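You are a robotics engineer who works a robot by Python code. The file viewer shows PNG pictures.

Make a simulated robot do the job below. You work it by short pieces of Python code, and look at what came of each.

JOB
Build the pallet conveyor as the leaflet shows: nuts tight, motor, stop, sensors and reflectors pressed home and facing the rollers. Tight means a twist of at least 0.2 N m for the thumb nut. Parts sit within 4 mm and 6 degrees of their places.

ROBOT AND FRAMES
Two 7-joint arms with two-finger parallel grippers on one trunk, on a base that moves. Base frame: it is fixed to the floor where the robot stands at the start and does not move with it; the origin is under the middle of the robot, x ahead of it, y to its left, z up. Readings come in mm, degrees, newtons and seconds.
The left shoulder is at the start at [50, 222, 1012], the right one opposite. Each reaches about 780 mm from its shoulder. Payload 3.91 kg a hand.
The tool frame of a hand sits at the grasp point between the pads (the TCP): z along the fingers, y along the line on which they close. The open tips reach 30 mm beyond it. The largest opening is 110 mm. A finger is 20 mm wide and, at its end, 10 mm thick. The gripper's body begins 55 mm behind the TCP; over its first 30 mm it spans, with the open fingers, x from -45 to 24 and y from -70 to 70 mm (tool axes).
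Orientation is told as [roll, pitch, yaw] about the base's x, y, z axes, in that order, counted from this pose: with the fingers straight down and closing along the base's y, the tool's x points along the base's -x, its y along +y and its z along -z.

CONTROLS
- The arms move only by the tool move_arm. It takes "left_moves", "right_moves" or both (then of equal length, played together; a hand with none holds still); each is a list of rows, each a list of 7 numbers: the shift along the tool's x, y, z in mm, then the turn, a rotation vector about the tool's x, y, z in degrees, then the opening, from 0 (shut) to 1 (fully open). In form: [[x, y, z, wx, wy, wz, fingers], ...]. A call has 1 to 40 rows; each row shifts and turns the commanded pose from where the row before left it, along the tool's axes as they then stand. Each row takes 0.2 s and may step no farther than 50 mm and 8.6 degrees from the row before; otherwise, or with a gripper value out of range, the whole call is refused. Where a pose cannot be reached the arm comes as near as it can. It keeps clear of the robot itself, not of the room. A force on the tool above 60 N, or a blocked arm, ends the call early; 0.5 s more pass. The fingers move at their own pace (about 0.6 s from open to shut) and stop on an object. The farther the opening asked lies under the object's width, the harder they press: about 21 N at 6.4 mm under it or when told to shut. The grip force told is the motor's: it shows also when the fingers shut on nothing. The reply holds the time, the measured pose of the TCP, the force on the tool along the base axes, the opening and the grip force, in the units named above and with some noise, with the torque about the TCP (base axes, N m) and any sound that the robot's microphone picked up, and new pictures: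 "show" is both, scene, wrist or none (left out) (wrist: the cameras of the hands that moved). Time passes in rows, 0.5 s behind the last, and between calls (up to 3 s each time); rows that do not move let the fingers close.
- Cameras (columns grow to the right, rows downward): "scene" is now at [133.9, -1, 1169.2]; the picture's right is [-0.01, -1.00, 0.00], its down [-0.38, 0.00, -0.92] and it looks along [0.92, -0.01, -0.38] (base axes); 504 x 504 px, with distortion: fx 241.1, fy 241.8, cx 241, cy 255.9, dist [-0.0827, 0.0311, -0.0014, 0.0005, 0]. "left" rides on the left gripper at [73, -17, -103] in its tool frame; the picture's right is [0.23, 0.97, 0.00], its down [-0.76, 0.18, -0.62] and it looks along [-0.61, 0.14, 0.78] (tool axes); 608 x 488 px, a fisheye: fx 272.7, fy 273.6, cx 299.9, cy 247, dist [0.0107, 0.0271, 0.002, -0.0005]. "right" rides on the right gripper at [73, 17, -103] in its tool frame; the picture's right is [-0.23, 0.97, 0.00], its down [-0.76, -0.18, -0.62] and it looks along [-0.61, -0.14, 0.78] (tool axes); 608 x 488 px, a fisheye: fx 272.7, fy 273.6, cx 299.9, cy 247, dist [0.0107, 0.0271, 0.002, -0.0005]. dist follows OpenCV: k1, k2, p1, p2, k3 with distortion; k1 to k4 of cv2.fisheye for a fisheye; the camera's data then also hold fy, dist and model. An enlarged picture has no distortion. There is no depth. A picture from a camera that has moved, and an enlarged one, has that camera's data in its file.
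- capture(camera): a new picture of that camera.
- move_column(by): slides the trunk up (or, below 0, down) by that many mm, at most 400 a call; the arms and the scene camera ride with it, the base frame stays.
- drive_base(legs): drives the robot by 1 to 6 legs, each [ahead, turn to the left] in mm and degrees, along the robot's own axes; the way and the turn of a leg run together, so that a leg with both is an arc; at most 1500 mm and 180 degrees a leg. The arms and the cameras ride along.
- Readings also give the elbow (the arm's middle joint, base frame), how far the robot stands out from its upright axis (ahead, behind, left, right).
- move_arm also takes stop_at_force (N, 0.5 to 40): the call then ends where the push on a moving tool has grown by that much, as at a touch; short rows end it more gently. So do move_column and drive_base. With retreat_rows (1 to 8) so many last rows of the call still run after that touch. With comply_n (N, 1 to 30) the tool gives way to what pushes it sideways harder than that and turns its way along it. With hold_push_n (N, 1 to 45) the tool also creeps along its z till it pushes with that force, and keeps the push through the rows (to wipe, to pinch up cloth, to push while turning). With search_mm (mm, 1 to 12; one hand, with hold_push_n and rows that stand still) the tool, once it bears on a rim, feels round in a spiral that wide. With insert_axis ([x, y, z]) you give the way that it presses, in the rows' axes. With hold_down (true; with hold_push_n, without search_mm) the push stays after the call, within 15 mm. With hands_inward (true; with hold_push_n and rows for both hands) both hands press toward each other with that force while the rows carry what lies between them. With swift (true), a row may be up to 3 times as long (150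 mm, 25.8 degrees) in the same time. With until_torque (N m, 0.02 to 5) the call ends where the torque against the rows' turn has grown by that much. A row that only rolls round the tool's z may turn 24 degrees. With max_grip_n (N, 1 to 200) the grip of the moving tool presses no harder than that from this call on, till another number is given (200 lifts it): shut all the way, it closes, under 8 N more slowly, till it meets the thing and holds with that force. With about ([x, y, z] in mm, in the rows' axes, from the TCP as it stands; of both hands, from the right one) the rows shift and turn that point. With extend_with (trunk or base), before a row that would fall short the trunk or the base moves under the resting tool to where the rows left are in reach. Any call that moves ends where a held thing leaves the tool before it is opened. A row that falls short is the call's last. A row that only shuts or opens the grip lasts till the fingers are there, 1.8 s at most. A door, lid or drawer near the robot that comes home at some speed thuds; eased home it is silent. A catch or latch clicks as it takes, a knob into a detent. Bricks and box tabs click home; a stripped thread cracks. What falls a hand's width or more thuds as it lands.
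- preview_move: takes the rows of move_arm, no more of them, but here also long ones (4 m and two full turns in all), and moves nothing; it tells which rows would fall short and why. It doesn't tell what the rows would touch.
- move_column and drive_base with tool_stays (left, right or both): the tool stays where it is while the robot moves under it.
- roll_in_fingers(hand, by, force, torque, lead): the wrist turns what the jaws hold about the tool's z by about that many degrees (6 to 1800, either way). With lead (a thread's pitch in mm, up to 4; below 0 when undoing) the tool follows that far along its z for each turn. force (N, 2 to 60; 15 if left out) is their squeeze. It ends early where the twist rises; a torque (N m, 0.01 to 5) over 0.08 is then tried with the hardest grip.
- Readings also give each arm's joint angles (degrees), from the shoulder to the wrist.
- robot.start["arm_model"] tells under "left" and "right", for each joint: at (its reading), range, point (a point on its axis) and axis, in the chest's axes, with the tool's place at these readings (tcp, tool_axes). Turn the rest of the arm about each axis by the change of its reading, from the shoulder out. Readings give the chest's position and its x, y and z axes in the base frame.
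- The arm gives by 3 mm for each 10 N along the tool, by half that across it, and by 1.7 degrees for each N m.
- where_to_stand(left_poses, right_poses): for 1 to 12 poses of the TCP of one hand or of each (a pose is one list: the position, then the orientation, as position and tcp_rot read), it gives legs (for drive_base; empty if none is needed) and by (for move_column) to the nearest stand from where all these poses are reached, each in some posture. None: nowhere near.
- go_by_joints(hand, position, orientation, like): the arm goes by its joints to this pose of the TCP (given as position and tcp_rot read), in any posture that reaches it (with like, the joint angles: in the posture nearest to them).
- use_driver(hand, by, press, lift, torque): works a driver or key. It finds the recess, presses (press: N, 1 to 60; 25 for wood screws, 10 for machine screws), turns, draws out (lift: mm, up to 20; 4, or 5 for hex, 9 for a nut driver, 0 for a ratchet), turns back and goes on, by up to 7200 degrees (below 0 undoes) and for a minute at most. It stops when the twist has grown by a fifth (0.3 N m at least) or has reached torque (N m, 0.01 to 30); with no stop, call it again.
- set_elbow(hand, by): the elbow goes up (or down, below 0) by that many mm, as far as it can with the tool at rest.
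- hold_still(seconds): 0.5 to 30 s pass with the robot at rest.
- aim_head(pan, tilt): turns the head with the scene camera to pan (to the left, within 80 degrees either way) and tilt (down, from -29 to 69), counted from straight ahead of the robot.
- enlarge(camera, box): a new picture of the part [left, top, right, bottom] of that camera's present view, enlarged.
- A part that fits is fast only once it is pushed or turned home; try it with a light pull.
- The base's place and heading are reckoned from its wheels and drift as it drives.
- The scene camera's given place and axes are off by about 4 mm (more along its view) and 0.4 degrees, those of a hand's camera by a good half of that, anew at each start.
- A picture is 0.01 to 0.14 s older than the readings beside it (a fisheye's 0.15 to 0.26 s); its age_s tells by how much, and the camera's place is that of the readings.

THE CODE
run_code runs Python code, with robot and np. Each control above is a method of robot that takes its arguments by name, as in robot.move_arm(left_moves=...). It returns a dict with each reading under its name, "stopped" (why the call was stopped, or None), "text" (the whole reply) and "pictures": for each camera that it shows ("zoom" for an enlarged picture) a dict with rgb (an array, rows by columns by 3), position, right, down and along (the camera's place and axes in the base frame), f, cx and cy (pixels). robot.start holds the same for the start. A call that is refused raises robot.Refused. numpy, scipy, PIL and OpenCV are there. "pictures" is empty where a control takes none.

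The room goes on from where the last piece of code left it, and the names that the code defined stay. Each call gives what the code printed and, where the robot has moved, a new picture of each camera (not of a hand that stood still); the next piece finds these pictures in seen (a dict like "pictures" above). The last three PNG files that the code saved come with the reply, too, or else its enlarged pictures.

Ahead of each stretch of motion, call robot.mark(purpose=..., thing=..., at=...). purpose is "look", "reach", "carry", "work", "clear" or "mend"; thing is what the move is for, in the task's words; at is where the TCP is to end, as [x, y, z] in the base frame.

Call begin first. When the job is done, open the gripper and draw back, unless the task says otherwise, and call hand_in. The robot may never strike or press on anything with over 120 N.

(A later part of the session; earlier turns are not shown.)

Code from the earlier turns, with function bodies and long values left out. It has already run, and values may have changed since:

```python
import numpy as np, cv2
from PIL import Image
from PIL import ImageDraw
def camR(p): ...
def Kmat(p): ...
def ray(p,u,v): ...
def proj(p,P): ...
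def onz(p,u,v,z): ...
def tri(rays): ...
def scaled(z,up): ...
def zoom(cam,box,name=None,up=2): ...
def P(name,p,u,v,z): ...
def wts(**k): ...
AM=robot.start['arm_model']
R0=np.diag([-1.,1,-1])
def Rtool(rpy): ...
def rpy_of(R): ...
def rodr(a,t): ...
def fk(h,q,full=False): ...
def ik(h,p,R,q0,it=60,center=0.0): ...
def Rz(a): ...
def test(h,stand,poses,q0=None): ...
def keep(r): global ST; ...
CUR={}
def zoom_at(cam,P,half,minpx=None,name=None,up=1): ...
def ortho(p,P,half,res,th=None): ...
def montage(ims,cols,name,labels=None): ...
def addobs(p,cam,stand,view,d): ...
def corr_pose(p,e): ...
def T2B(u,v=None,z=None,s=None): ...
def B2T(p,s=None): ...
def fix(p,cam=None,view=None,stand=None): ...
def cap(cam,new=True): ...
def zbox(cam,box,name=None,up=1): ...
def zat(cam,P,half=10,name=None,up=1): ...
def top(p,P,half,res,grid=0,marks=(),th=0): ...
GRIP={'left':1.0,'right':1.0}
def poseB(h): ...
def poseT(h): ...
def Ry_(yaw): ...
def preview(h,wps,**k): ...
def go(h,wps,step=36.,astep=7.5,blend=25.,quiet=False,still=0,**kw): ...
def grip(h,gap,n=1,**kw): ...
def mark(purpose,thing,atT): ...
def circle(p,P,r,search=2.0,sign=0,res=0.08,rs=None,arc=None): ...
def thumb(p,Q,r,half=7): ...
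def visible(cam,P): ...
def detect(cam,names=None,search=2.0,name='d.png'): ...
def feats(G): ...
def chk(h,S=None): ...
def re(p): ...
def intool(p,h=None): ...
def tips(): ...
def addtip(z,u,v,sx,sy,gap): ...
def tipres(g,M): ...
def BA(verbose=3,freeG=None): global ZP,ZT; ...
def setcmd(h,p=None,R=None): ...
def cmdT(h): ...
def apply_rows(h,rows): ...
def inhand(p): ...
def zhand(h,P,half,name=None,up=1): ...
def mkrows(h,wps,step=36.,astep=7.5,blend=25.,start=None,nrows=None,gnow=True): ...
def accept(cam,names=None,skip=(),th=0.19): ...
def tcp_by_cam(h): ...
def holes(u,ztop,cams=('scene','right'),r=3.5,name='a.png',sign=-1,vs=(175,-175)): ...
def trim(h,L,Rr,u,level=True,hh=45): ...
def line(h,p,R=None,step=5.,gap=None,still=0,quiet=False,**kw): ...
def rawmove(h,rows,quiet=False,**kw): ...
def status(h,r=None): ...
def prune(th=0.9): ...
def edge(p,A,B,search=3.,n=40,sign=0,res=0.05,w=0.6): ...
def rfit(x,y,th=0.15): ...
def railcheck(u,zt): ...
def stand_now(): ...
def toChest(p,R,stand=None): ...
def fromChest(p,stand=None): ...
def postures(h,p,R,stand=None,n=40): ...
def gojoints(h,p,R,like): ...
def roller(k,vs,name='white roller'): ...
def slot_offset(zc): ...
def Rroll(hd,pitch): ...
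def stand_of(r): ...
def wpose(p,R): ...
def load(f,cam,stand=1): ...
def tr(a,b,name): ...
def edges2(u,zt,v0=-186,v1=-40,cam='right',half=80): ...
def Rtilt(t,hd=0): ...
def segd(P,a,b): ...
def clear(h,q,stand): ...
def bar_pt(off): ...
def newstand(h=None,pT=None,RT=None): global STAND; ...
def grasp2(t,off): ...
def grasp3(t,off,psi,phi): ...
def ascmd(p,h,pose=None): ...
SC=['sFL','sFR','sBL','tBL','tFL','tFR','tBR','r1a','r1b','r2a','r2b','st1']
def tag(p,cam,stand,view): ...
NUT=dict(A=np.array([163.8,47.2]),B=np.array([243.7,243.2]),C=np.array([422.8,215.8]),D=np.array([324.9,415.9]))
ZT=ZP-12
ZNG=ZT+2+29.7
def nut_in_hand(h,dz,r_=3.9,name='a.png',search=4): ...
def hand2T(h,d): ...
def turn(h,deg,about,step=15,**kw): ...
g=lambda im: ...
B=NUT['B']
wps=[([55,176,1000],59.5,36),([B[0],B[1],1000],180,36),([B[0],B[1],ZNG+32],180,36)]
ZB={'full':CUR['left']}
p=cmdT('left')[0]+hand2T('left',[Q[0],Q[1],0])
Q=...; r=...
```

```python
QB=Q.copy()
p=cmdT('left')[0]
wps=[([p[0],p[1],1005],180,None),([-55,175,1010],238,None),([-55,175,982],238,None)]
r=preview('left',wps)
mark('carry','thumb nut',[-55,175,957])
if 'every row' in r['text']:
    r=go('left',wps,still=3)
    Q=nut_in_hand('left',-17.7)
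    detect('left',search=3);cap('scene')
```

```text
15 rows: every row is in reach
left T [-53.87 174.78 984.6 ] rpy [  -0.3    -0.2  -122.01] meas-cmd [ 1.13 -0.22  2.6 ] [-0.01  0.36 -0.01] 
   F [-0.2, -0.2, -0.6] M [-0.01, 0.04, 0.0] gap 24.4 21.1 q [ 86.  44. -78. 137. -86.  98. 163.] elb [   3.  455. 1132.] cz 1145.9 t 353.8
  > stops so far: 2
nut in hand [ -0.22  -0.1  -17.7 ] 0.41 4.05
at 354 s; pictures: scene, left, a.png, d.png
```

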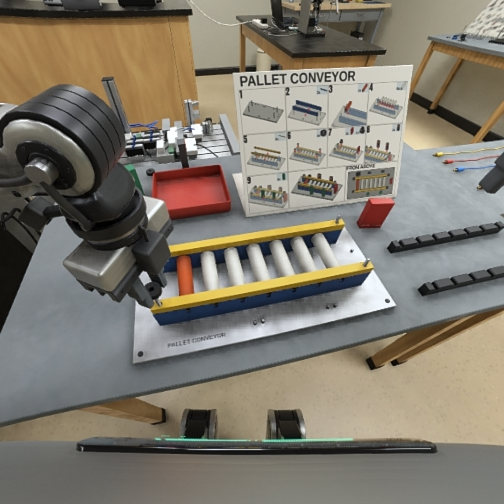

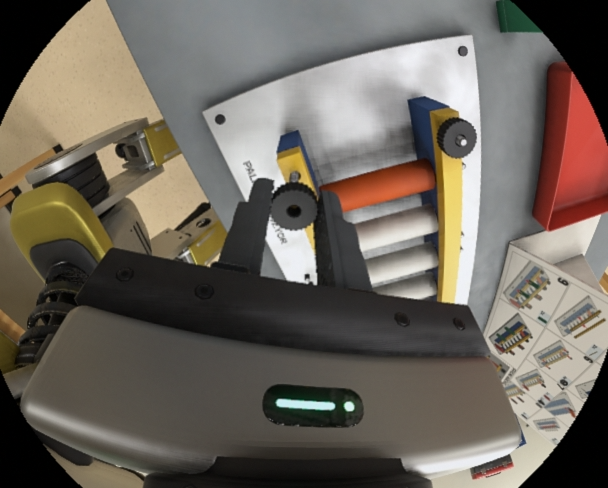

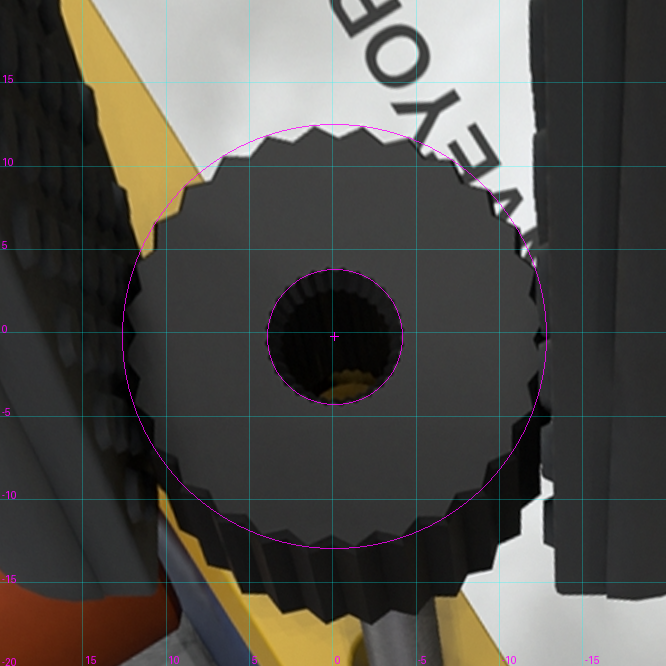

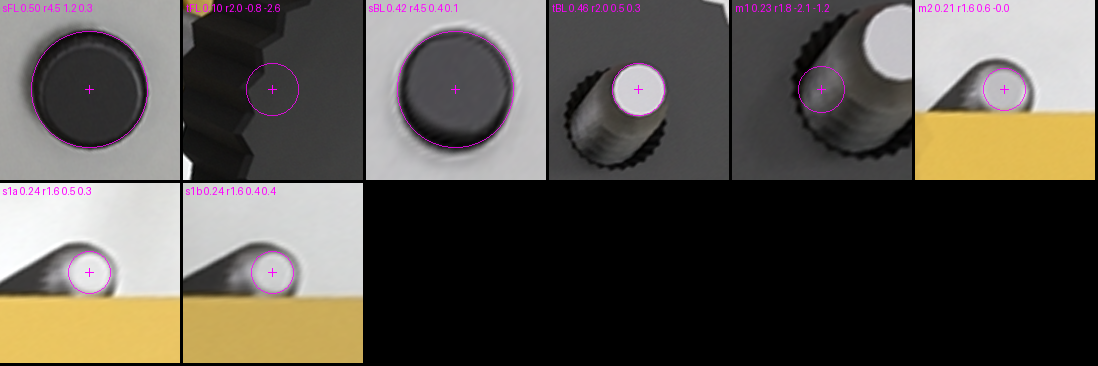

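```python
accept('left',skip=('tFL','m1'));BA(1)
pc,Rc=tcp_by_cam('left')
nutc=pc+Rc@R0.T@np.array([Q[0],Q[1],-31.7]) if False else pc+Rc@R0@np.array([Q[0],Q[1],-31.7])
print('nut bottom centre',nutc)
z=zat('left',[-55,175,925],12)
I=Image.fromarray(z['rgb']);d=ImageDraw.Draw(I)
for zz in (920.4,926,932,938.3):
    a=np.linspace(0,2*np.pi,40);uv=proj(z,np.c_[-55+3*np.cos(a),175+3*np.sin(a),np.full(40,zz)]);d.line([tuple(x) for x in uv],fill='cyan')
I.save('a.png')
```

```text
{'H': 76.97, 'hp': 7.71, 'tw': 9.75, 'pb': 1.0, 'tz': 29.73} ZP 861.26 0.54 stand 5 [689.3  -46.04   8.  ] [0.33 0.35 0.05]
l84 [-0.48  0.57 -0.24  0.01 -0.   -0.06] [0.15 0.13 0.02 0.19 0.05 0.04]
TCP by camera [-54.39 173.79 982.51] [  -0.22   -0.26 -122.16] cmd [-55.14 174.98 982.  ]
nut bottom centre [-54.53 173.97 950.81]
at 354 s; pictures: a.png
```

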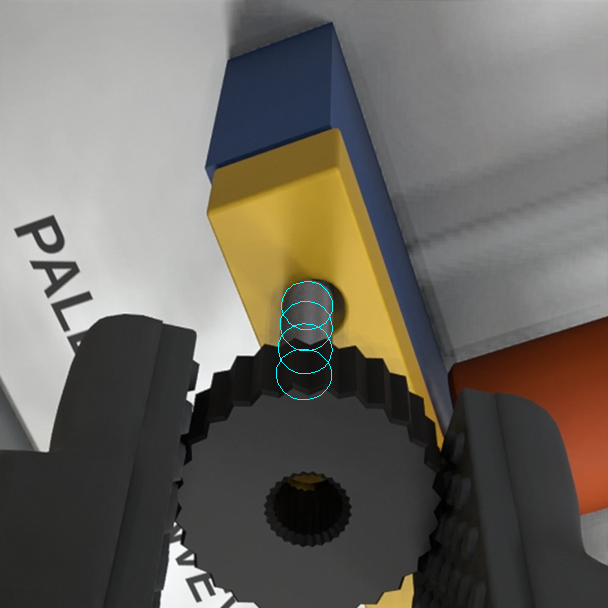

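```python
p=cmdT('left')[0]+np.array([-55-nutc[0],175-nutc[1],0])
r=line('left',[p[0],p[1],974],step=8,quiet=True)
r=line('left',[p[0],p[1],954],step=3,stop_at_force=3)
```

```text
left T [-54.78 175.68 956.6 ] rpy [  -0.2   -0.2 -122. ] meas-cmd [ 0.82 -0.33 -0.  ] [-0.06  0.28 -0.01] 
   F [-0.5, -0.3, 0.3] M [-0.04, -0.01, -0.01] gap 24.4 20.8 q [ 82.  45. -82. 138. -92.  96. 162.] elb [  -6.  457. 1115.] cz 1145.9 t 356.8
  > stops so far: 2
  > stopped in row 7 (left hand): the force on the tool changed by as much as was asked; the commanded pose now lies on the row's line, as far along as the tool got
at 357 s; pictures: scene, left
```

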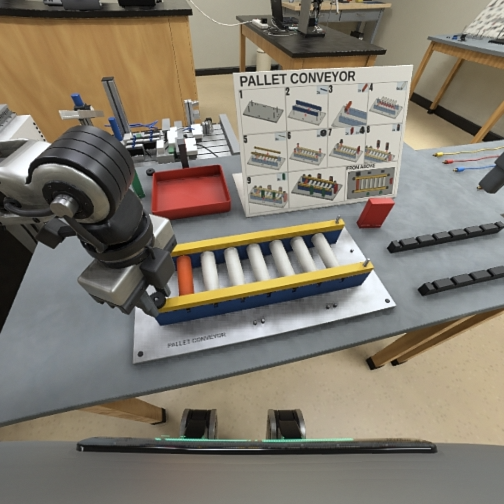

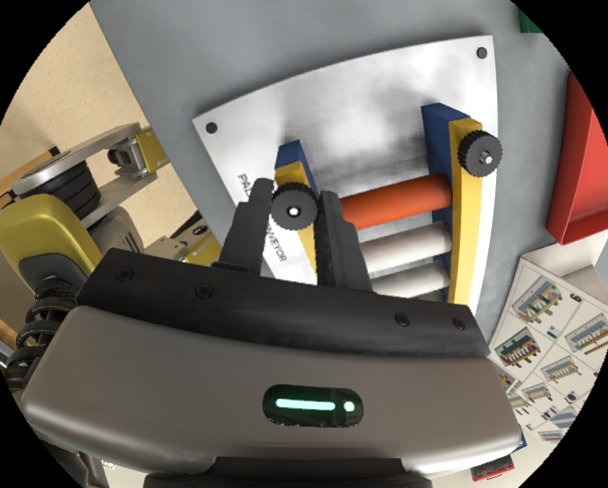

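```python
ab=R0@np.array([Q[0],Q[1],0]);print(ab)
pr=robot.preview_move(left_moves=[[0,0,0,0,0,15,0]]*21);print(pr['text'])
mark('work','thumb nut',[-55,175,952])
if 'every row' in pr['text']:
    r=turn('left',315,ab,hold_push_n=4,until_torque=0.15)
```

```text
[ 0.22 -0.1   0.  ]
every row is in reach
left T [-55.05 175.21 953.4 ] rpy [  0.   0. -77.] meas-cmd [ 0.38 -0.84  0.  ] [-0.    0.   -0.01] 
   F [0.6, -2.4, 2.0] M [0.02, -0.01, 0.01] gap 24.4 21.1 q [  80.   45.  -80.  138.  -93.   97. -152.] elb [  -1.  459. 1110.] cz 1145.9 t 361.5
  > stops so far: 2
at 361 s; pictures: scene, left
```

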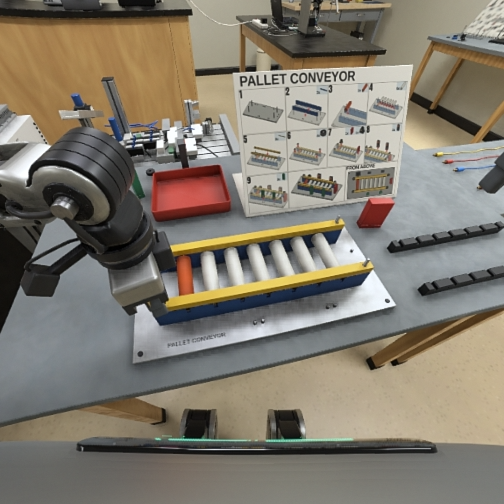

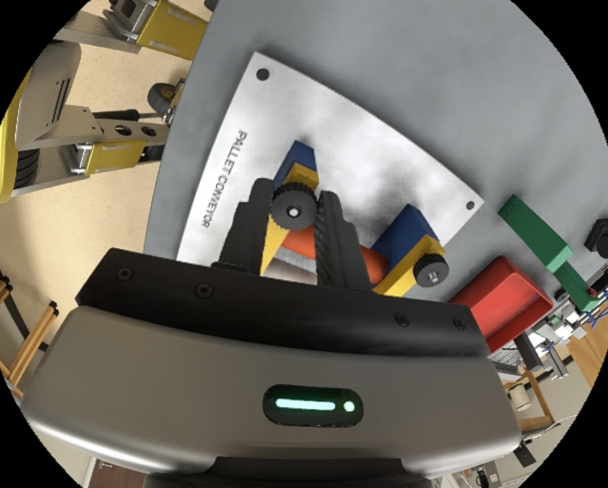

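```python
Q=nut_in_hand('left',-17.7)
detect('left',search=3)
```

```text
nut in hand [ -0.19  -0.13 -17.7 ] 0.41 4.05
at 361 s; pictures: a.png, d.png
```

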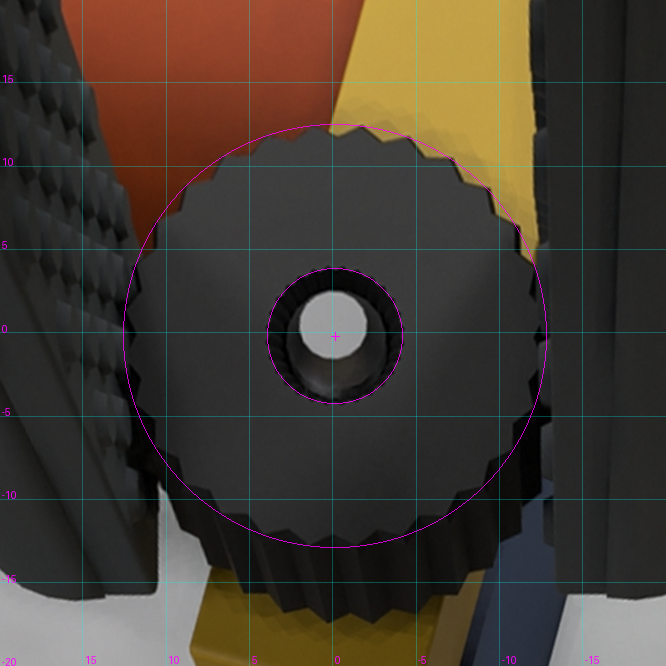

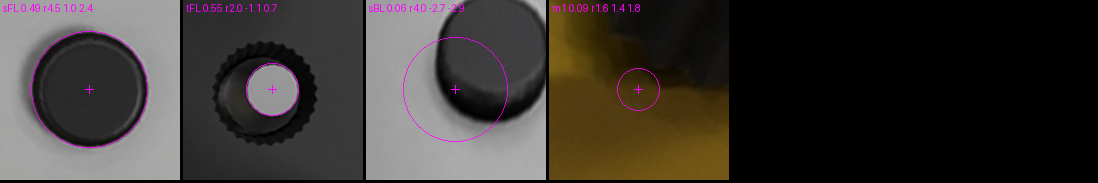

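```python
def tighten(h,by=1500,torque=0.3,calls=2):
    for i in range(calls):
        r=keep(robot.roll_in_fingers(hand=h,by=by,force=15,torque=torque,lead=1))
        ls=[l for l in r['text'].split('\n') if l.startswith(('stopped','fingers rolled','strokes','sound','heard')) or 'crack' in l or 'click' in l]
        print(ls);setcmd(h);GRIP[h]=ST[h+'_finger_gap']/110;status(h)
        if any(l.startswith('stopped') for l in ls): break
    return r
r=tighten('left')
```

```text
['fingers rolled: 1080.0', 'strokes: 7']
left T [-55.96 175.94 952.6 ] rpy [  1.    0.  -78.1] meas-cmd [-0. -0.  0.] [ 0.  0. -0.] 
   F [-0.5, 0.2, 1.6] M [0.0, 0.0, -0.02] gap 38.9 0.1 q [  70.   43.  -71.  138.  -97.  105. -154.] elb [  -5.  450. 1074.] cz 1145.9 t 424.8
['fingers rolled: 209.0', 'strokes: 4', 'stopped: it turns too hard, or the strokes slip, at about 0.26 N m']
left T [-54.87 177.21 953.  ] rpy [-0.4 -0.2 61.1] meas-cmd [0. 0. 0.] [0. 0. 0.] 
   F [0.4, 0.4, 0.1] M [-0.02, 0.03, 0.02] gap 38.6 0.2 q [ 65.  42. -65. 138. -98. 109. -16.] elb [ -13.  445. 1050.] cz 1145.9 t 456.9
at 457 s; pictures: scene, left
```

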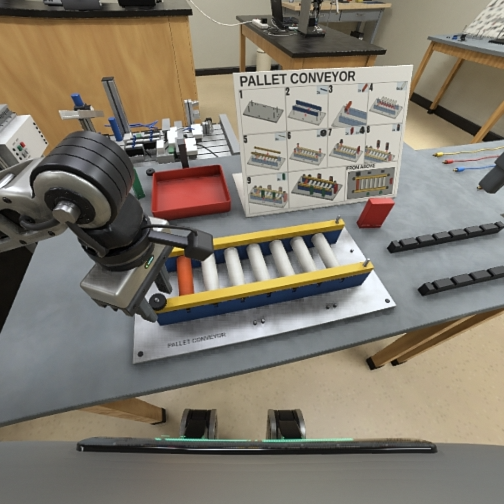

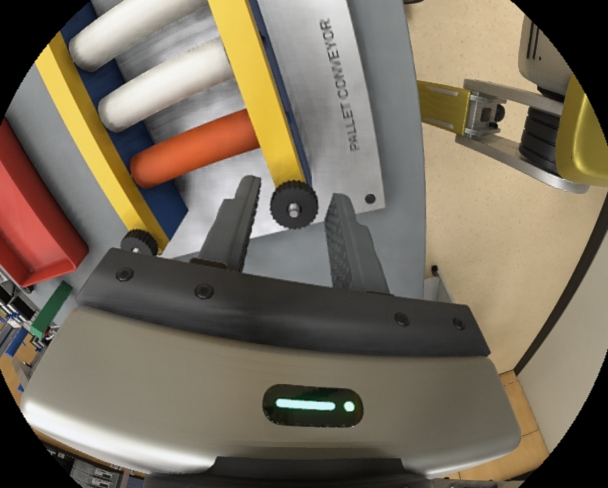

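```python
def nutcheck(c,cams=('left','scene','right')):
    ims=[]
    for cam in cams:
        cap(cam);z=zat(cam,[c[0],c[1],930],18)
        I=Image.fromarray((255*(z['rgb']/255.)**0.6).astype(np.uint8));d=ImageDraw.Draw(I)
        for zz,col in((920.4,'red'),(934.4,'cyan')):
            a=np.linspace(0,2*np.pi,40);uv=proj(z,np.c_[c[0]+12.75*np.cos(a),c[1]+12.75*np.sin(a),np.full(40,zz)]);d.line([tuple(x) for x in uv],fill=col)
        ims.append(np.array(I))
    montage(ims,3,'a.png')
nutcheck([-55,175])
q=np.array(ST['left_joint angles']);print(stand_now(),fromChest(fk('left',q,True)[2][1]),AM['left']['lim'])
for hd in(-55,-62):
  for cz in (1100,1146):
    print('---',hd,cz)
    test('left',(-358,111,hd,cz),[('via',(260,230,1010,60)),('C',(422.8,215.8,881,0)),('via',(100,100,1010,60)),('BR',(55,-175,955,150)),('D',(324.9,415.9,881,60)),('FR',(-55,-175,955,150)),('stop',(95,-300,925,80)),('stopP',(0,-212,935,180)),('motor',(355,325,905,30)),('motorP',(92,135,917,180)),('s2',(421,112,935,0)),('sP1',(92,22.5,945,-90)),('sP2',(92,-112.5,945,-90)),('s1',(410,395,935,0,-8))],q0=np.array([85,60,-80,90,-90,95,-16.]))
```

```text
(np.float64(-358.5318055798536), np.float64(108.90244752112532), np.float64(-12.467649198831225), np.float64(1145.9)) [-261.74  315.07 1145.9 ] [[ -66.  170.]
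 [ -23.  147.]
 [-147.  147.]
 [   2.  144.]
 [-164.  164.]
 [-115.  115.]
 [-172.  172.]]
--- -55 1100
via        [ 30. 123. -42.  96. -62.  80. -81.] 0.0 0.0 elbow [  27.  396. 1239.]
C          [  81.   74.  -83.   34.  -90.   87. -164.] 0.0 0.0 elbow [ 141.  274. 1086.]
via        [ 26. 117. -17. 130. -64.  83. -37.] 0.0 0.0 elbow [  49.  383. 1227.]
BR         [-58. 147.  53.  95. -64.  72.  74.] 0.0 0.0 elbow [ 104.   98. 1226.]
D          [ -45.   66.   71.   63. -116.  102. -117.] 0.0 0.0 elbow [  41.  415. 1021.]
FR         [-66. 147.  71. 110. -73.  75.  96.] 12.8 3.4 elbow [ 110.   85. 1200.]
stop       [-66. 147.  57.  83. -68.  60.  -3.] 60.3 14.4 elbow [ 112.   85. 1195.]
stopP      [-66. 147.  64.  99. -72.  70. 115.] 19.9 5.1 elbow [ 111.   85. 1197.]
motor      [ -37.   75.   56.   64. -109.  101. -134.] 0.0 0.0 elbow [  77.  387. 1047.]
motorP     [-44.  68.  55. 138. -94. 108.  85.] 0.0 0.0 elbow [  50.  407. 1021.]
s2         [ -66.  126.   23.   31.  -42.   81. -161.] 0.0 0.0 elbow [ 146.  192. 1157.]
sP1        [ -25.  110.   24.  127.  -76.   78. -171.] 0.0 0.0 elbow [ 115.  304. 1192.]
sP2        [ -53.  135.   47.  104.  -68.   71. -170.] 0.0 0.0 elbow [ 123.  161. 1221.]
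s1         [ -66.   81.   80.   49. -104.   88. -172.] 10.4 4.2 elbow [  83.  387. 1086.]
--- -55 1146
via        [ 32. 120. -48.  99. -66.  75. -79.] 0.0 0.0 elbow [  36.  399. 1267.]
C          [  71.   71.  -78.   31.  -88.   82. -166.] 0.0 0.0 elbow [ 141.  265. 1112.]
via        [ 25. 114. -24. 133. -72.  78. -34.] 0.0 0.0 elbow [  61.  381. 1255.]
BR         [-64. 147.  53.  95. -69.  67.  76.] 0.0 0.0 elbow [ 110.   88. 1249.]
D          [ -43.   64.   63.   61. -114.   95. -117.] 0.0 0.0 elbow [  37.  415. 1056.]
FR         [  99.   30. -101.  106.  -84.   82.  100.] 0.0 0.0 elbow [ 113.   57. 1184.]
stop       [ 89.  14. -96.  46. -86.  85. -12.] 0.0 0.0 elbow [  63.  -14. 1139.]
stopP      [  95.   29. -100.   92.  -86.   82.  117.] 0.0 0.0 elbow [ 112.   51. 1164.]
motor      [  54.  100.  -75.   63.  -75.   74. -133.] 0.0 0.0 elbow [  83.  386. 1169.]
motorP     [ 30. 112. -52. 137. -90.  63.  88.] 0.0 0.0 elbow [  61.  391. 1237.]
s2         [  86.   62.  -87.   31.  -90.   88. -156.] 0.0 0.0 elbow [ 150.  212. 1136.]
sP1        [  81.   81.  -82.  127.  -92.   90. -169.] 0.0 0.0 elbow [ 129.  309. 1138.]
sP2        [  93.   53.  -96.  104.  -89.   86. -165.] 0.0 0.0 elbow [ 150.  170. 1154.]
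s1         [  93.   98.  -98.   49.  -90.   76. -172.] 9.0 3.7 elbow [  82.  388. 1142.]
--- -62 1100
via        [ 45. 129. -57.  98. -64.  82. -83.] 0.0 0.0 elbow [  20.  387. 1232.]
C          [  59.   86.  -61.   40.  -89.   87. -164.] 0.0 0.0 elbow [ 141.  275. 1088.]
via        [ 45. 125. -37. 134. -63.  83. -40.] 0.0 0.0 elbow [  34.  380. 1226.]
BR         [-49. 140.  42. 102. -62.  68.  75.] 0.0 0.0 elbow [ 110.   90. 1245.]
D          [ -52.   58.   85.   61. -121.  104. -121.] 0.0 0.0 elbow [  43.  392. 1013.]
FR         [-53. 147.  55. 112. -65.  68.  97.] 0.0 0.0 elbow [  93.   52. 1245.]
stop       [-66. 147.  53.  77. -65.  67.  -4.] 27.2 6.9 elbow [ 106.   28. 1194.]
stopP      [-59. 147.  52. 100. -66.  68. 115.] 0.0 0.0 elbow [ 100.   40. 1223.]
motor      [ -47.   67.   75.   64. -116.  105. -138.] 0.0 0.0 elbow [  77.  365. 1028.]
motorP     [-53.  55.  69. 141. -95. 112.  81.] 0.0 0.0 elbow [  30.  396. 1000.]
s2         [ -50.  113.   16.   41.  -53.   80. -158.] 0.0 0.0 elbow [ 151.  206. 1164.]
sP1        [  18.  103.  -16.  132.  -79.   83. -171.] 0.0 0.0 elbow [ 118.  308. 1165.]
sP2        [ -44.  125.   38.  110.  -70.   72. -167.] 0.0 0.0 elbow [ 135.  160. 1219.]
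s1         [ -66.   70.   89.   53. -113.   91. -172.] 15.6 6.4 elbow [  80.  372. 1066.]
--- -62 1146
via        [ 46. 127. -64. 100. -67.  75. -82.] 0.0 0.0 elbow [  28.  388. 1266.]
C          [  51.   83.  -63.   37.  -84.   80. -166.] 0.0 0.0 elbow [ 143.  267. 1120.]
via        [ 45. 123. -46. 136. -71.  76. -38.] 0.0 0.0 elbow [  44.  376. 1263.]
BR         [ 96.  51. -97. 103. -87.  86.  83.] 0.0 0.0 elbow [ 150.   97. 1163.]
D          [  68.  115. -106.   59.  -62.   66. -121.] 0.0 0.0 elbow [  59.  392. 1181.]
FR         [  98.   40. -100.  113.  -86.   83.  104.] 0.0 0.0 elbow [ 130.   44. 1177.]
stop       [ 90.  28. -97.  60. -87.  84.  -6.] 0.0 0.0 elbow [  97.  -13. 1143.]
stopP      [ 94.  40. -99. 100. -88.  83. 121.] 0.0 0.0 elbow [ 131.   43. 1159.]
motor      [  59.  109.  -89.   63.  -68.   70. -138.] 0.0 0.0 elbow [  84.  366. 1187.]
motorP     [ 40. 124. -68. 140. -90.  57.  84.] 0.0 0.0 elbow [  47.  372. 1265.]
s2         [  81.   76.  -81.   41.  -91.   88. -153.] 0.0 0.0 elbow [ 155.  224. 1134.]
sP1        [  53.   94.  -56.  132.  -91.   86. -169.] 0.0 0.0 elbow [ 126.  308. 1158.]
sP2        [  91.   65.  -93.  111.  -91.   88. -162.] 0.0 0.0 elbow [ 160.  168. 1147.]
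s1         [  81.  108.  -94.   50.  -83.   72. -172.] 13.6 5.2 elbow [  83.  371. 1156.]
at 457 s; pictures: a.png
```

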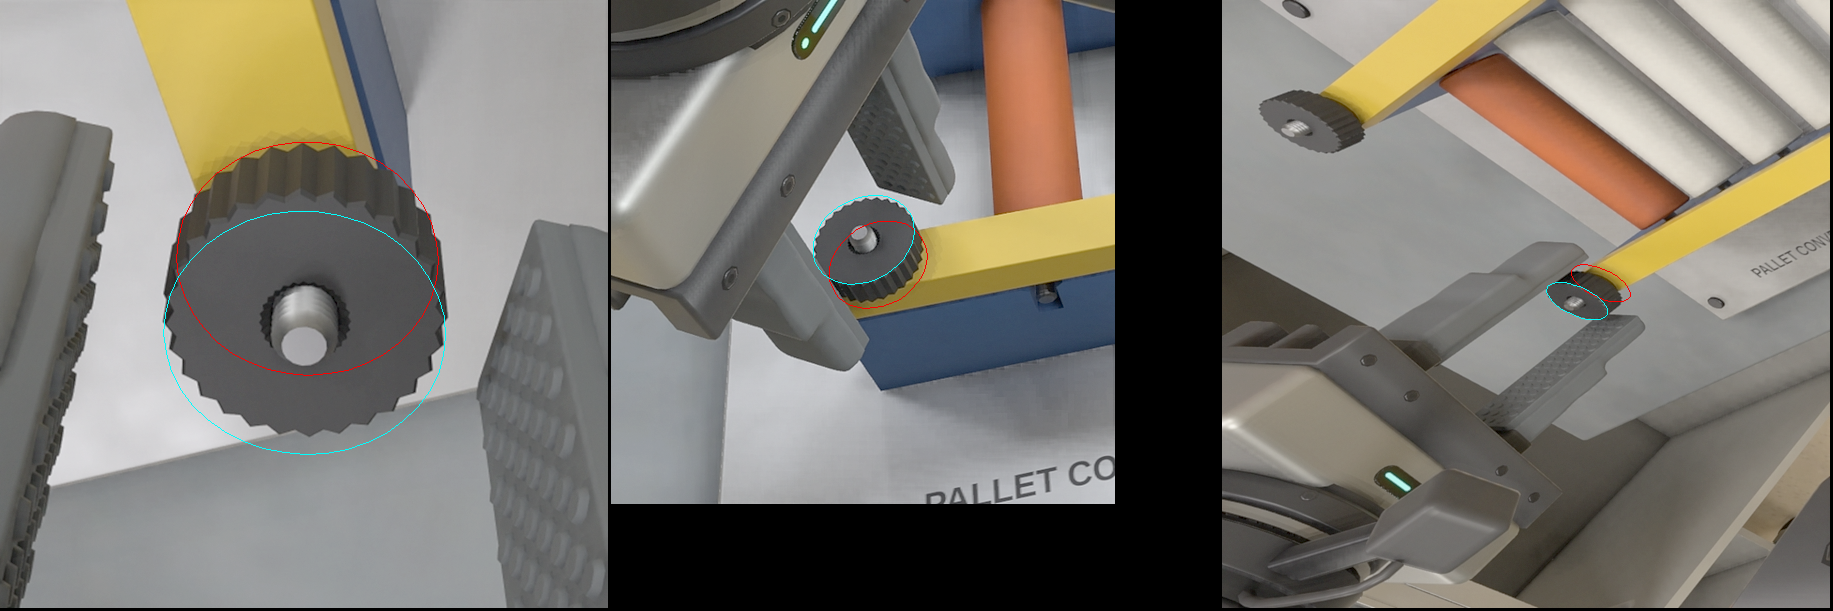

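```python
p=cmdT('left')[0]
wps=[([p[0],p[1],1010],61,36),([255,225,1030],130,36)]
r=preview('left',wps)
mark('reach','thumb nut',[NUT['C'][0],NUT['C'][1],ZNG])
if 'every row' in r['text']:
    r=go('left',wps,still=3)
    cap('left');cap('scene')
    zm=zbox('scene',[40,60,250,270],'a.png',up=2)
```

```text
13 rows: every row is in reach
left T [ 254.38  225.64 1029.1 ] rpy [  0.3   0.  130.1] meas-cmd [-0.62  0.64 -0.9 ] [-0.19  0.23  0.1 ] 
   F [-1.4, 0.2, 0.0] M [0.06, 0.01, 0.01] gap 35.9 0.1 q [ 92.  32. -79.  59. -94. 101. -10.] elb [  27.  391. 1163.] cz 1149.8 t 460.2
  > stops so far: 2
at 460 s; pictures: scene, left, a.png
```

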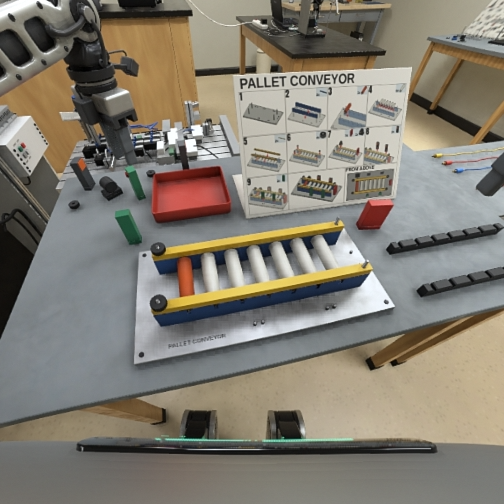

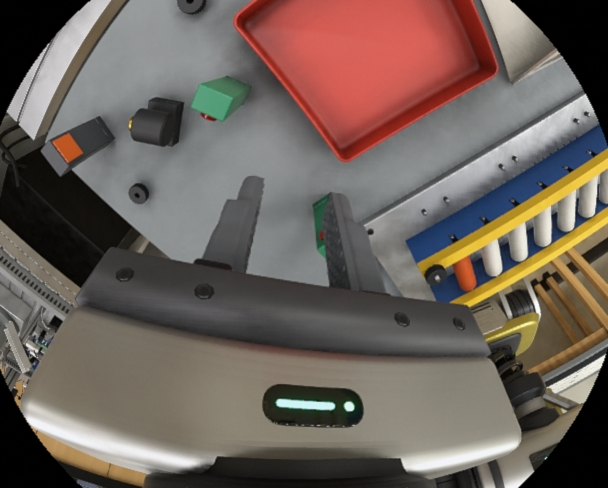

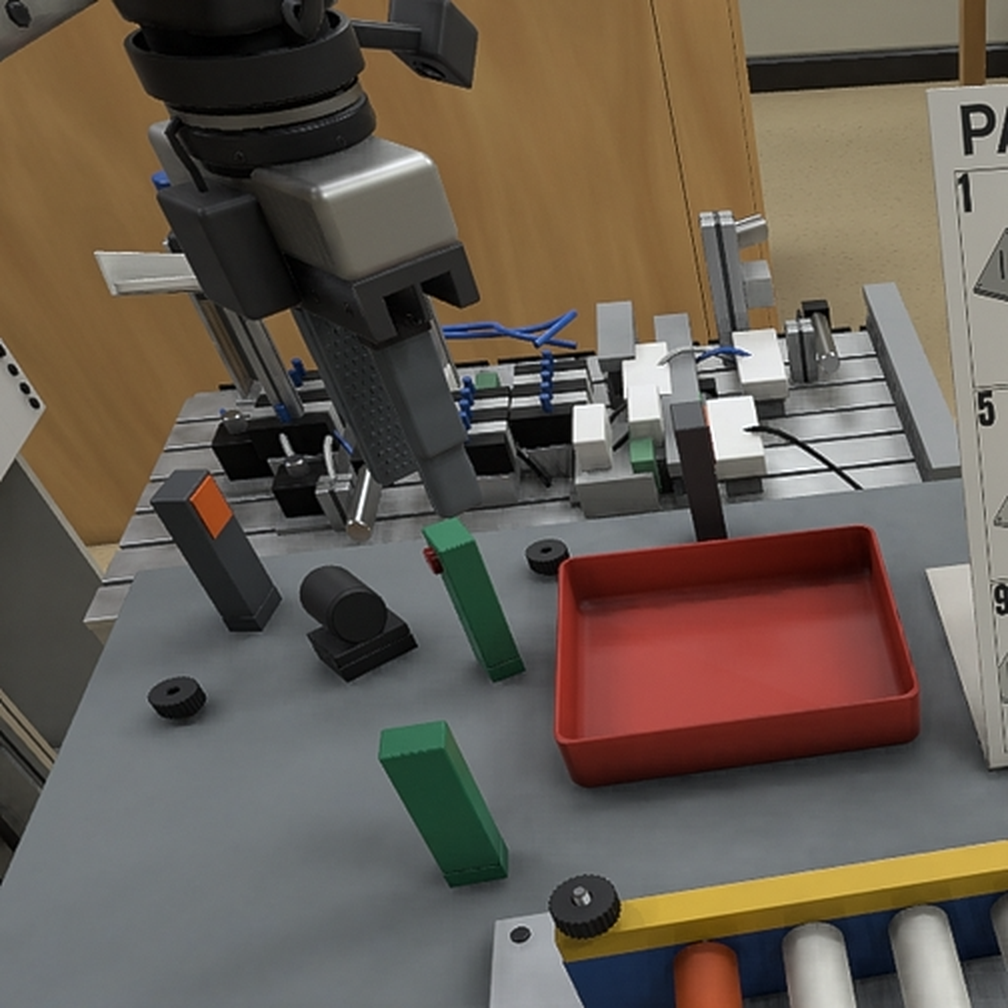

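```python
detect('left',search=4,name='d.png')
ZC={'full':CUR['left']}
for k,P,hf in (('green2',[325,240,905],45),('motor',[355,325,880],45),('sensor1',[410,395,895],55),('nutD',[324.9,415.9,863],20),('nutC',[422.8,215.8,863],20),('green1',[163,243,895],50)):
    ZC[k]=zat('left',P,hf)
montage([(255*(v['rgb']/255.)**0.7).astype(np.uint8) for k,v in ZC.items() if k!='full'],3,'a.png')
ZS={'full':CUR['scene']}
for k,P,hf in (('green2',[325,240,895],50),('motor',[355,325,880],45),('sensor1',[410,395,895],55),('sensor2',[421,112,895],55),('green1',[163,243,895],50),('stop',[95,-300,890],55)):
    ZS[k]=zat('scene',P,hf)
montage([(255*(v['rgb']/255.)**0.7).astype(np.uint8) for k,v in ZS.items() if k!='full'],3,'b.png')
```

```text
at 460 s; pictures: d.png, a.png, b.png
```

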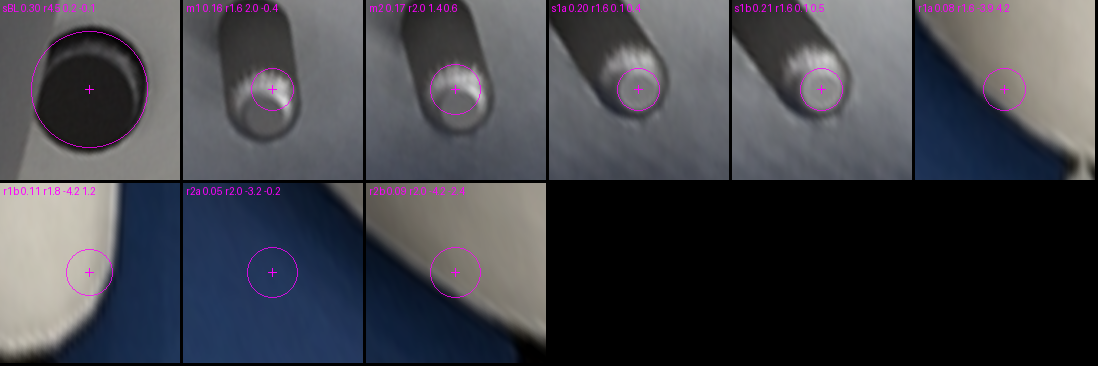

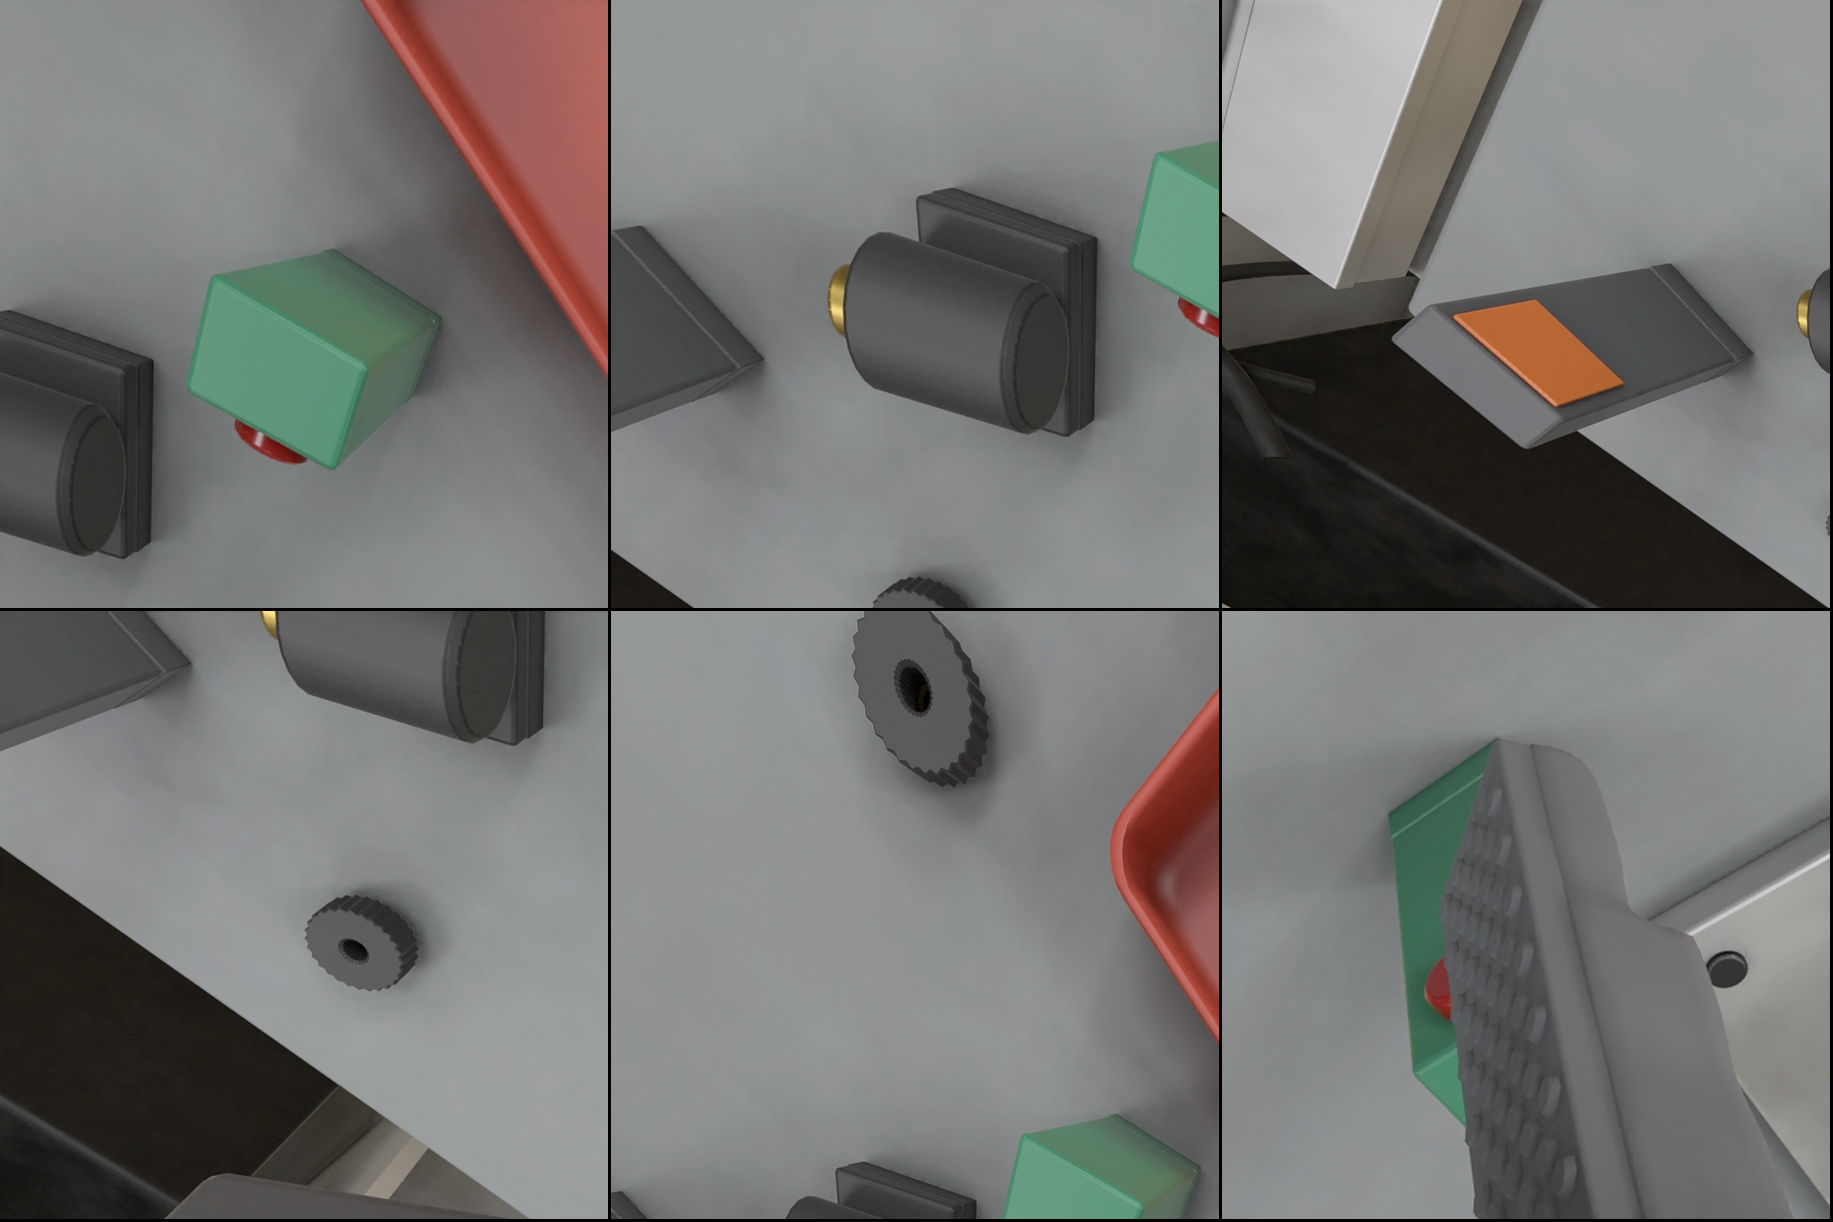

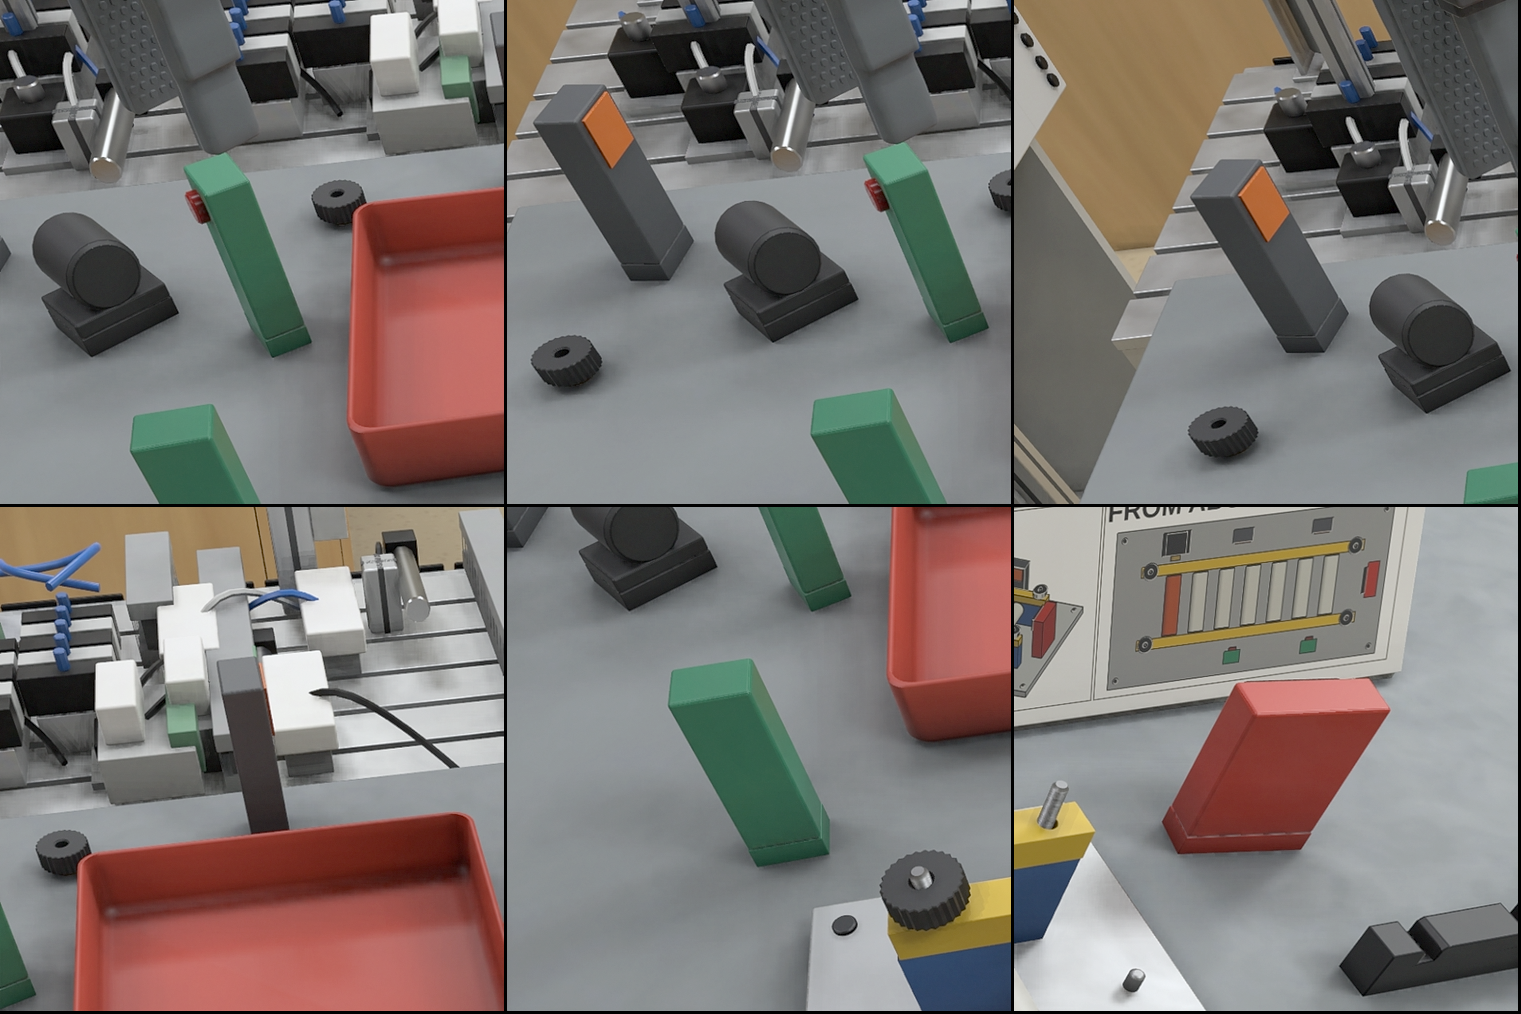

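```python
accept('left',names=('sBL','s1a','s1b'));detect('scene',names=SC,search=3);accept('scene',names=SC);BA(2)
from scipy.optimize import least_squares
def boxpt(x,s):
    # x: u,v,heading,depth(along heading),width,height ; s=(sd,sw,top)
    return np.array([x[0],x[1],ZT])+Rz(x[2])@np.array([s[0]*x[3]/2,s[1]*x[4]/2,s[2]*x[5]])
def onzs(p,pts,z): return np.array([onz(p,u,v,z) for u,v in pts])
g2=re(ZC['green2']);g2s=re(ZS['green2'])
print('green2 bottom',onzs(g2,[(335,250),(441,318),(414,396)],ZT),onzs(g2s,[(272,357),(311,344)],ZT))
print(tri([ray(g2,367,365),ray(g2s,249,176)]),tri([ray(g2,188,389),ray(g2s,184,169)]),tri([ray(g2,213,278),ray(g2s,224,153)]))
s1=re(ZC['sensor1']);s1s=re(ZS['sensor1'])
print('sensor1 bottom',onzs(s1,[(1671-1222,264),(1753-1222,353)],ZT),onzs(s1s,[(1286-1014,352),(1325-1014,351),(1348-1014,315)],ZT))
print(tri([ray(s1,1433-1222,305),ray(s1s,1261-1014,160)]),tri([ray(s1,1392-1222,339),ray(s1s,1220-1014,160)]),tri([ray(s1,1528-1222,448),ray(s1s,1191-1014,199)]))
m=re(ZC['motor']);ms=re(ZS['motor'])
print('motor bottom',onzs(m,[(953-611,189),(1097-611,238),(1094-611,422)],ZT),onzs(ms,[(772-507,342),(858-507,298),(735-507,305)],ZT))
g1s=re(ZS['green1']);print('green1',onzs(g1s,[(757-507,866-507),(829-507,853-507)],ZT),onzs(re(ZC['green1']),[(1389-1222,815-611),(1498-1222,739-611)],ZT),onzs(re(ZB['green1']),[(196,775-611),(392,802-611)],ZT))
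st=re(ZS['stop']);print('stop',onzs(st,[(1179-1014,853-507),(1303-1014,849-507),(1163-1014,823-507)],ZT))
print('nutC',onz(re(ZC['nutC']),913-611,687-611,ZT+14),'nutD',onz(re(ZC['nutD']),354,950-611,ZT+14))
```

```text
{'H': 76.98, 'hp': 7.72, 'tw': 9.75, 'pb': 1.01, 'tz': 29.73} ZP 861.25 0.52 stand 5 [689.26 -46.04   8.  ] [0.3  0.32 0.05]
l90 [-0.14  0.14 -0.48 -0.01  0.01 -0.01] [0.08 0.05 0.06]
s91 [-0.01 -0.    0.02  0.01  0.    0.  ] [0.02 0.12 0.13 0.13 0.17 0.06 0.02 0.22 0.19 0.04 0.08 0.1 ]
green2 bottom [[344.52 240.66 849.25]
 [319.8  230.01 849.25]
 [311.81 247.15 849.25]] [[313.2  247.75 849.25]
 [319.31 230.09 849.25]]
(array([320.2 , 229.23, 936.79]), [0.06, 0.06]) (array([336.82, 258.22, 933.85]), [0.03, 0.03]) (array([344.34, 241.44, 934.88]), [0.25, 0.25])
sensor1 bottom [[425.16 381.72 849.25]
 [392.57 388.16 849.25]] [[397.44 407.19 849.25]
 [394.17 387.91 849.25]
 [424.5  381.55 849.25]]
(array([424.81, 381.31, 934.34]), [0.17, 0.17]) (array([428.91, 400.36, 934.34]), [0.12, 0.12]) (array([396.21, 406.41, 933.83]), [0.07, 0.07])
motor bottom [[383.59 313.03 849.25]
 [356.38 293.68 849.25]
 [329.87 331.36 849.25]] [[331.33 331.27 849.25]
 [358.27 293.98 849.25]
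 [365.15 352.79 849.25]]
green1 [[154.47 261.1  849.25]
 [155.56 233.52 849.25]] [[172.65 261.78 849.25]
 [173.69 234.35 849.25]] [[173.44 262.05 849.25]
 [174.81 234.61 849.25]]
stop [[  88.38 -277.4   849.25]
 [  79.39 -330.58  849.25]
 [ 106.46 -279.96  849.25]]
nutC [423.38 216.13 863.25] nutD [324.31 416.78 863.25]
at 460 s; pictures: d.png
```

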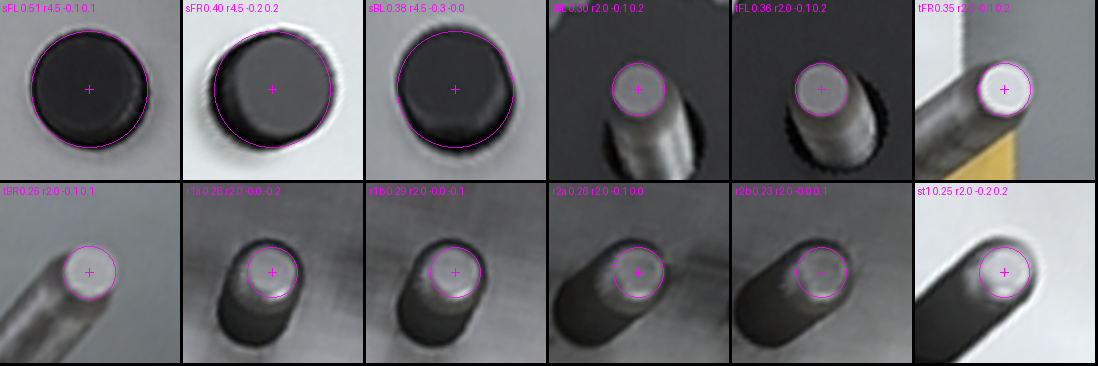

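```python
PART={'green1':dict(c=np.array([164.1,247.9]),hd=2.3,d=19.5,w=28,h=85),'green2':dict(c=np.array([328.3,244.]),hd=113.3,d=19.5,w=28,h=85),
'sensor1':dict(c=np.array([410.7,394.2]),hd=-101.3,d=20,w=34,h=85),'motor':dict(c=np.array([356.9,322.3]),hd=35.3,d=34,w=47,h=55),'stop':dict(c=np.array([93.2,-305.5]),hd=-9.6,d=19,w=54,h=80)}
NUT['C']=np.array([423.2,216.]);NUT['D']=np.array([324.5,416.5])
pT,RT=tcp_by_cam('left')
mark('reach','thumb nut',[NUT['C'][0],NUT['C'][1],ZNG])
r=keep(robot.drive_base(legs=[[0,-43.5]],tool_stays='left'))
print(r['stopped'],ST['robot x, y, heading'])
newstand('left',pT,RT);setcmd('left');setcmd('right');status('left',r)
r=keep(robot.aim_head(pan=36,tilt=42))
print(stand_now())
cap('scene');detect('scene',names=SC,search=6)
```

```text
TCP by camera [ 254.26  225.25 1027.42] [  0.24   0.01 130.08] cmd [ 255.05  224.98 1030.  ]
None [319.0, 10.4, -46.2]
stand 6 [691.1  -35.63   9.72]
left T [ 254.26  225.25 1028.8 ] rpy [ -0.1    0.2  130.08] meas-cmd [0. 0. 0.] [ 0.  0. -0.] 
   F [0.3, 0.3, 0.2] M [0.0, 0.02, -0.01] gap 35.9 0.1 q [ 86. 109. -74. 100. -87. 102.  -3.] elb [  48.  415. 1160.] cz 1148.7 t 467.0
  > stops so far: 2
(np.float64(-359.00892613290347), np.float64(109.29085137873483), np.float64(-56.00519077290319), np.float64(1148.7))
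at 468 s; pictures: scene, right, left, d.png
```

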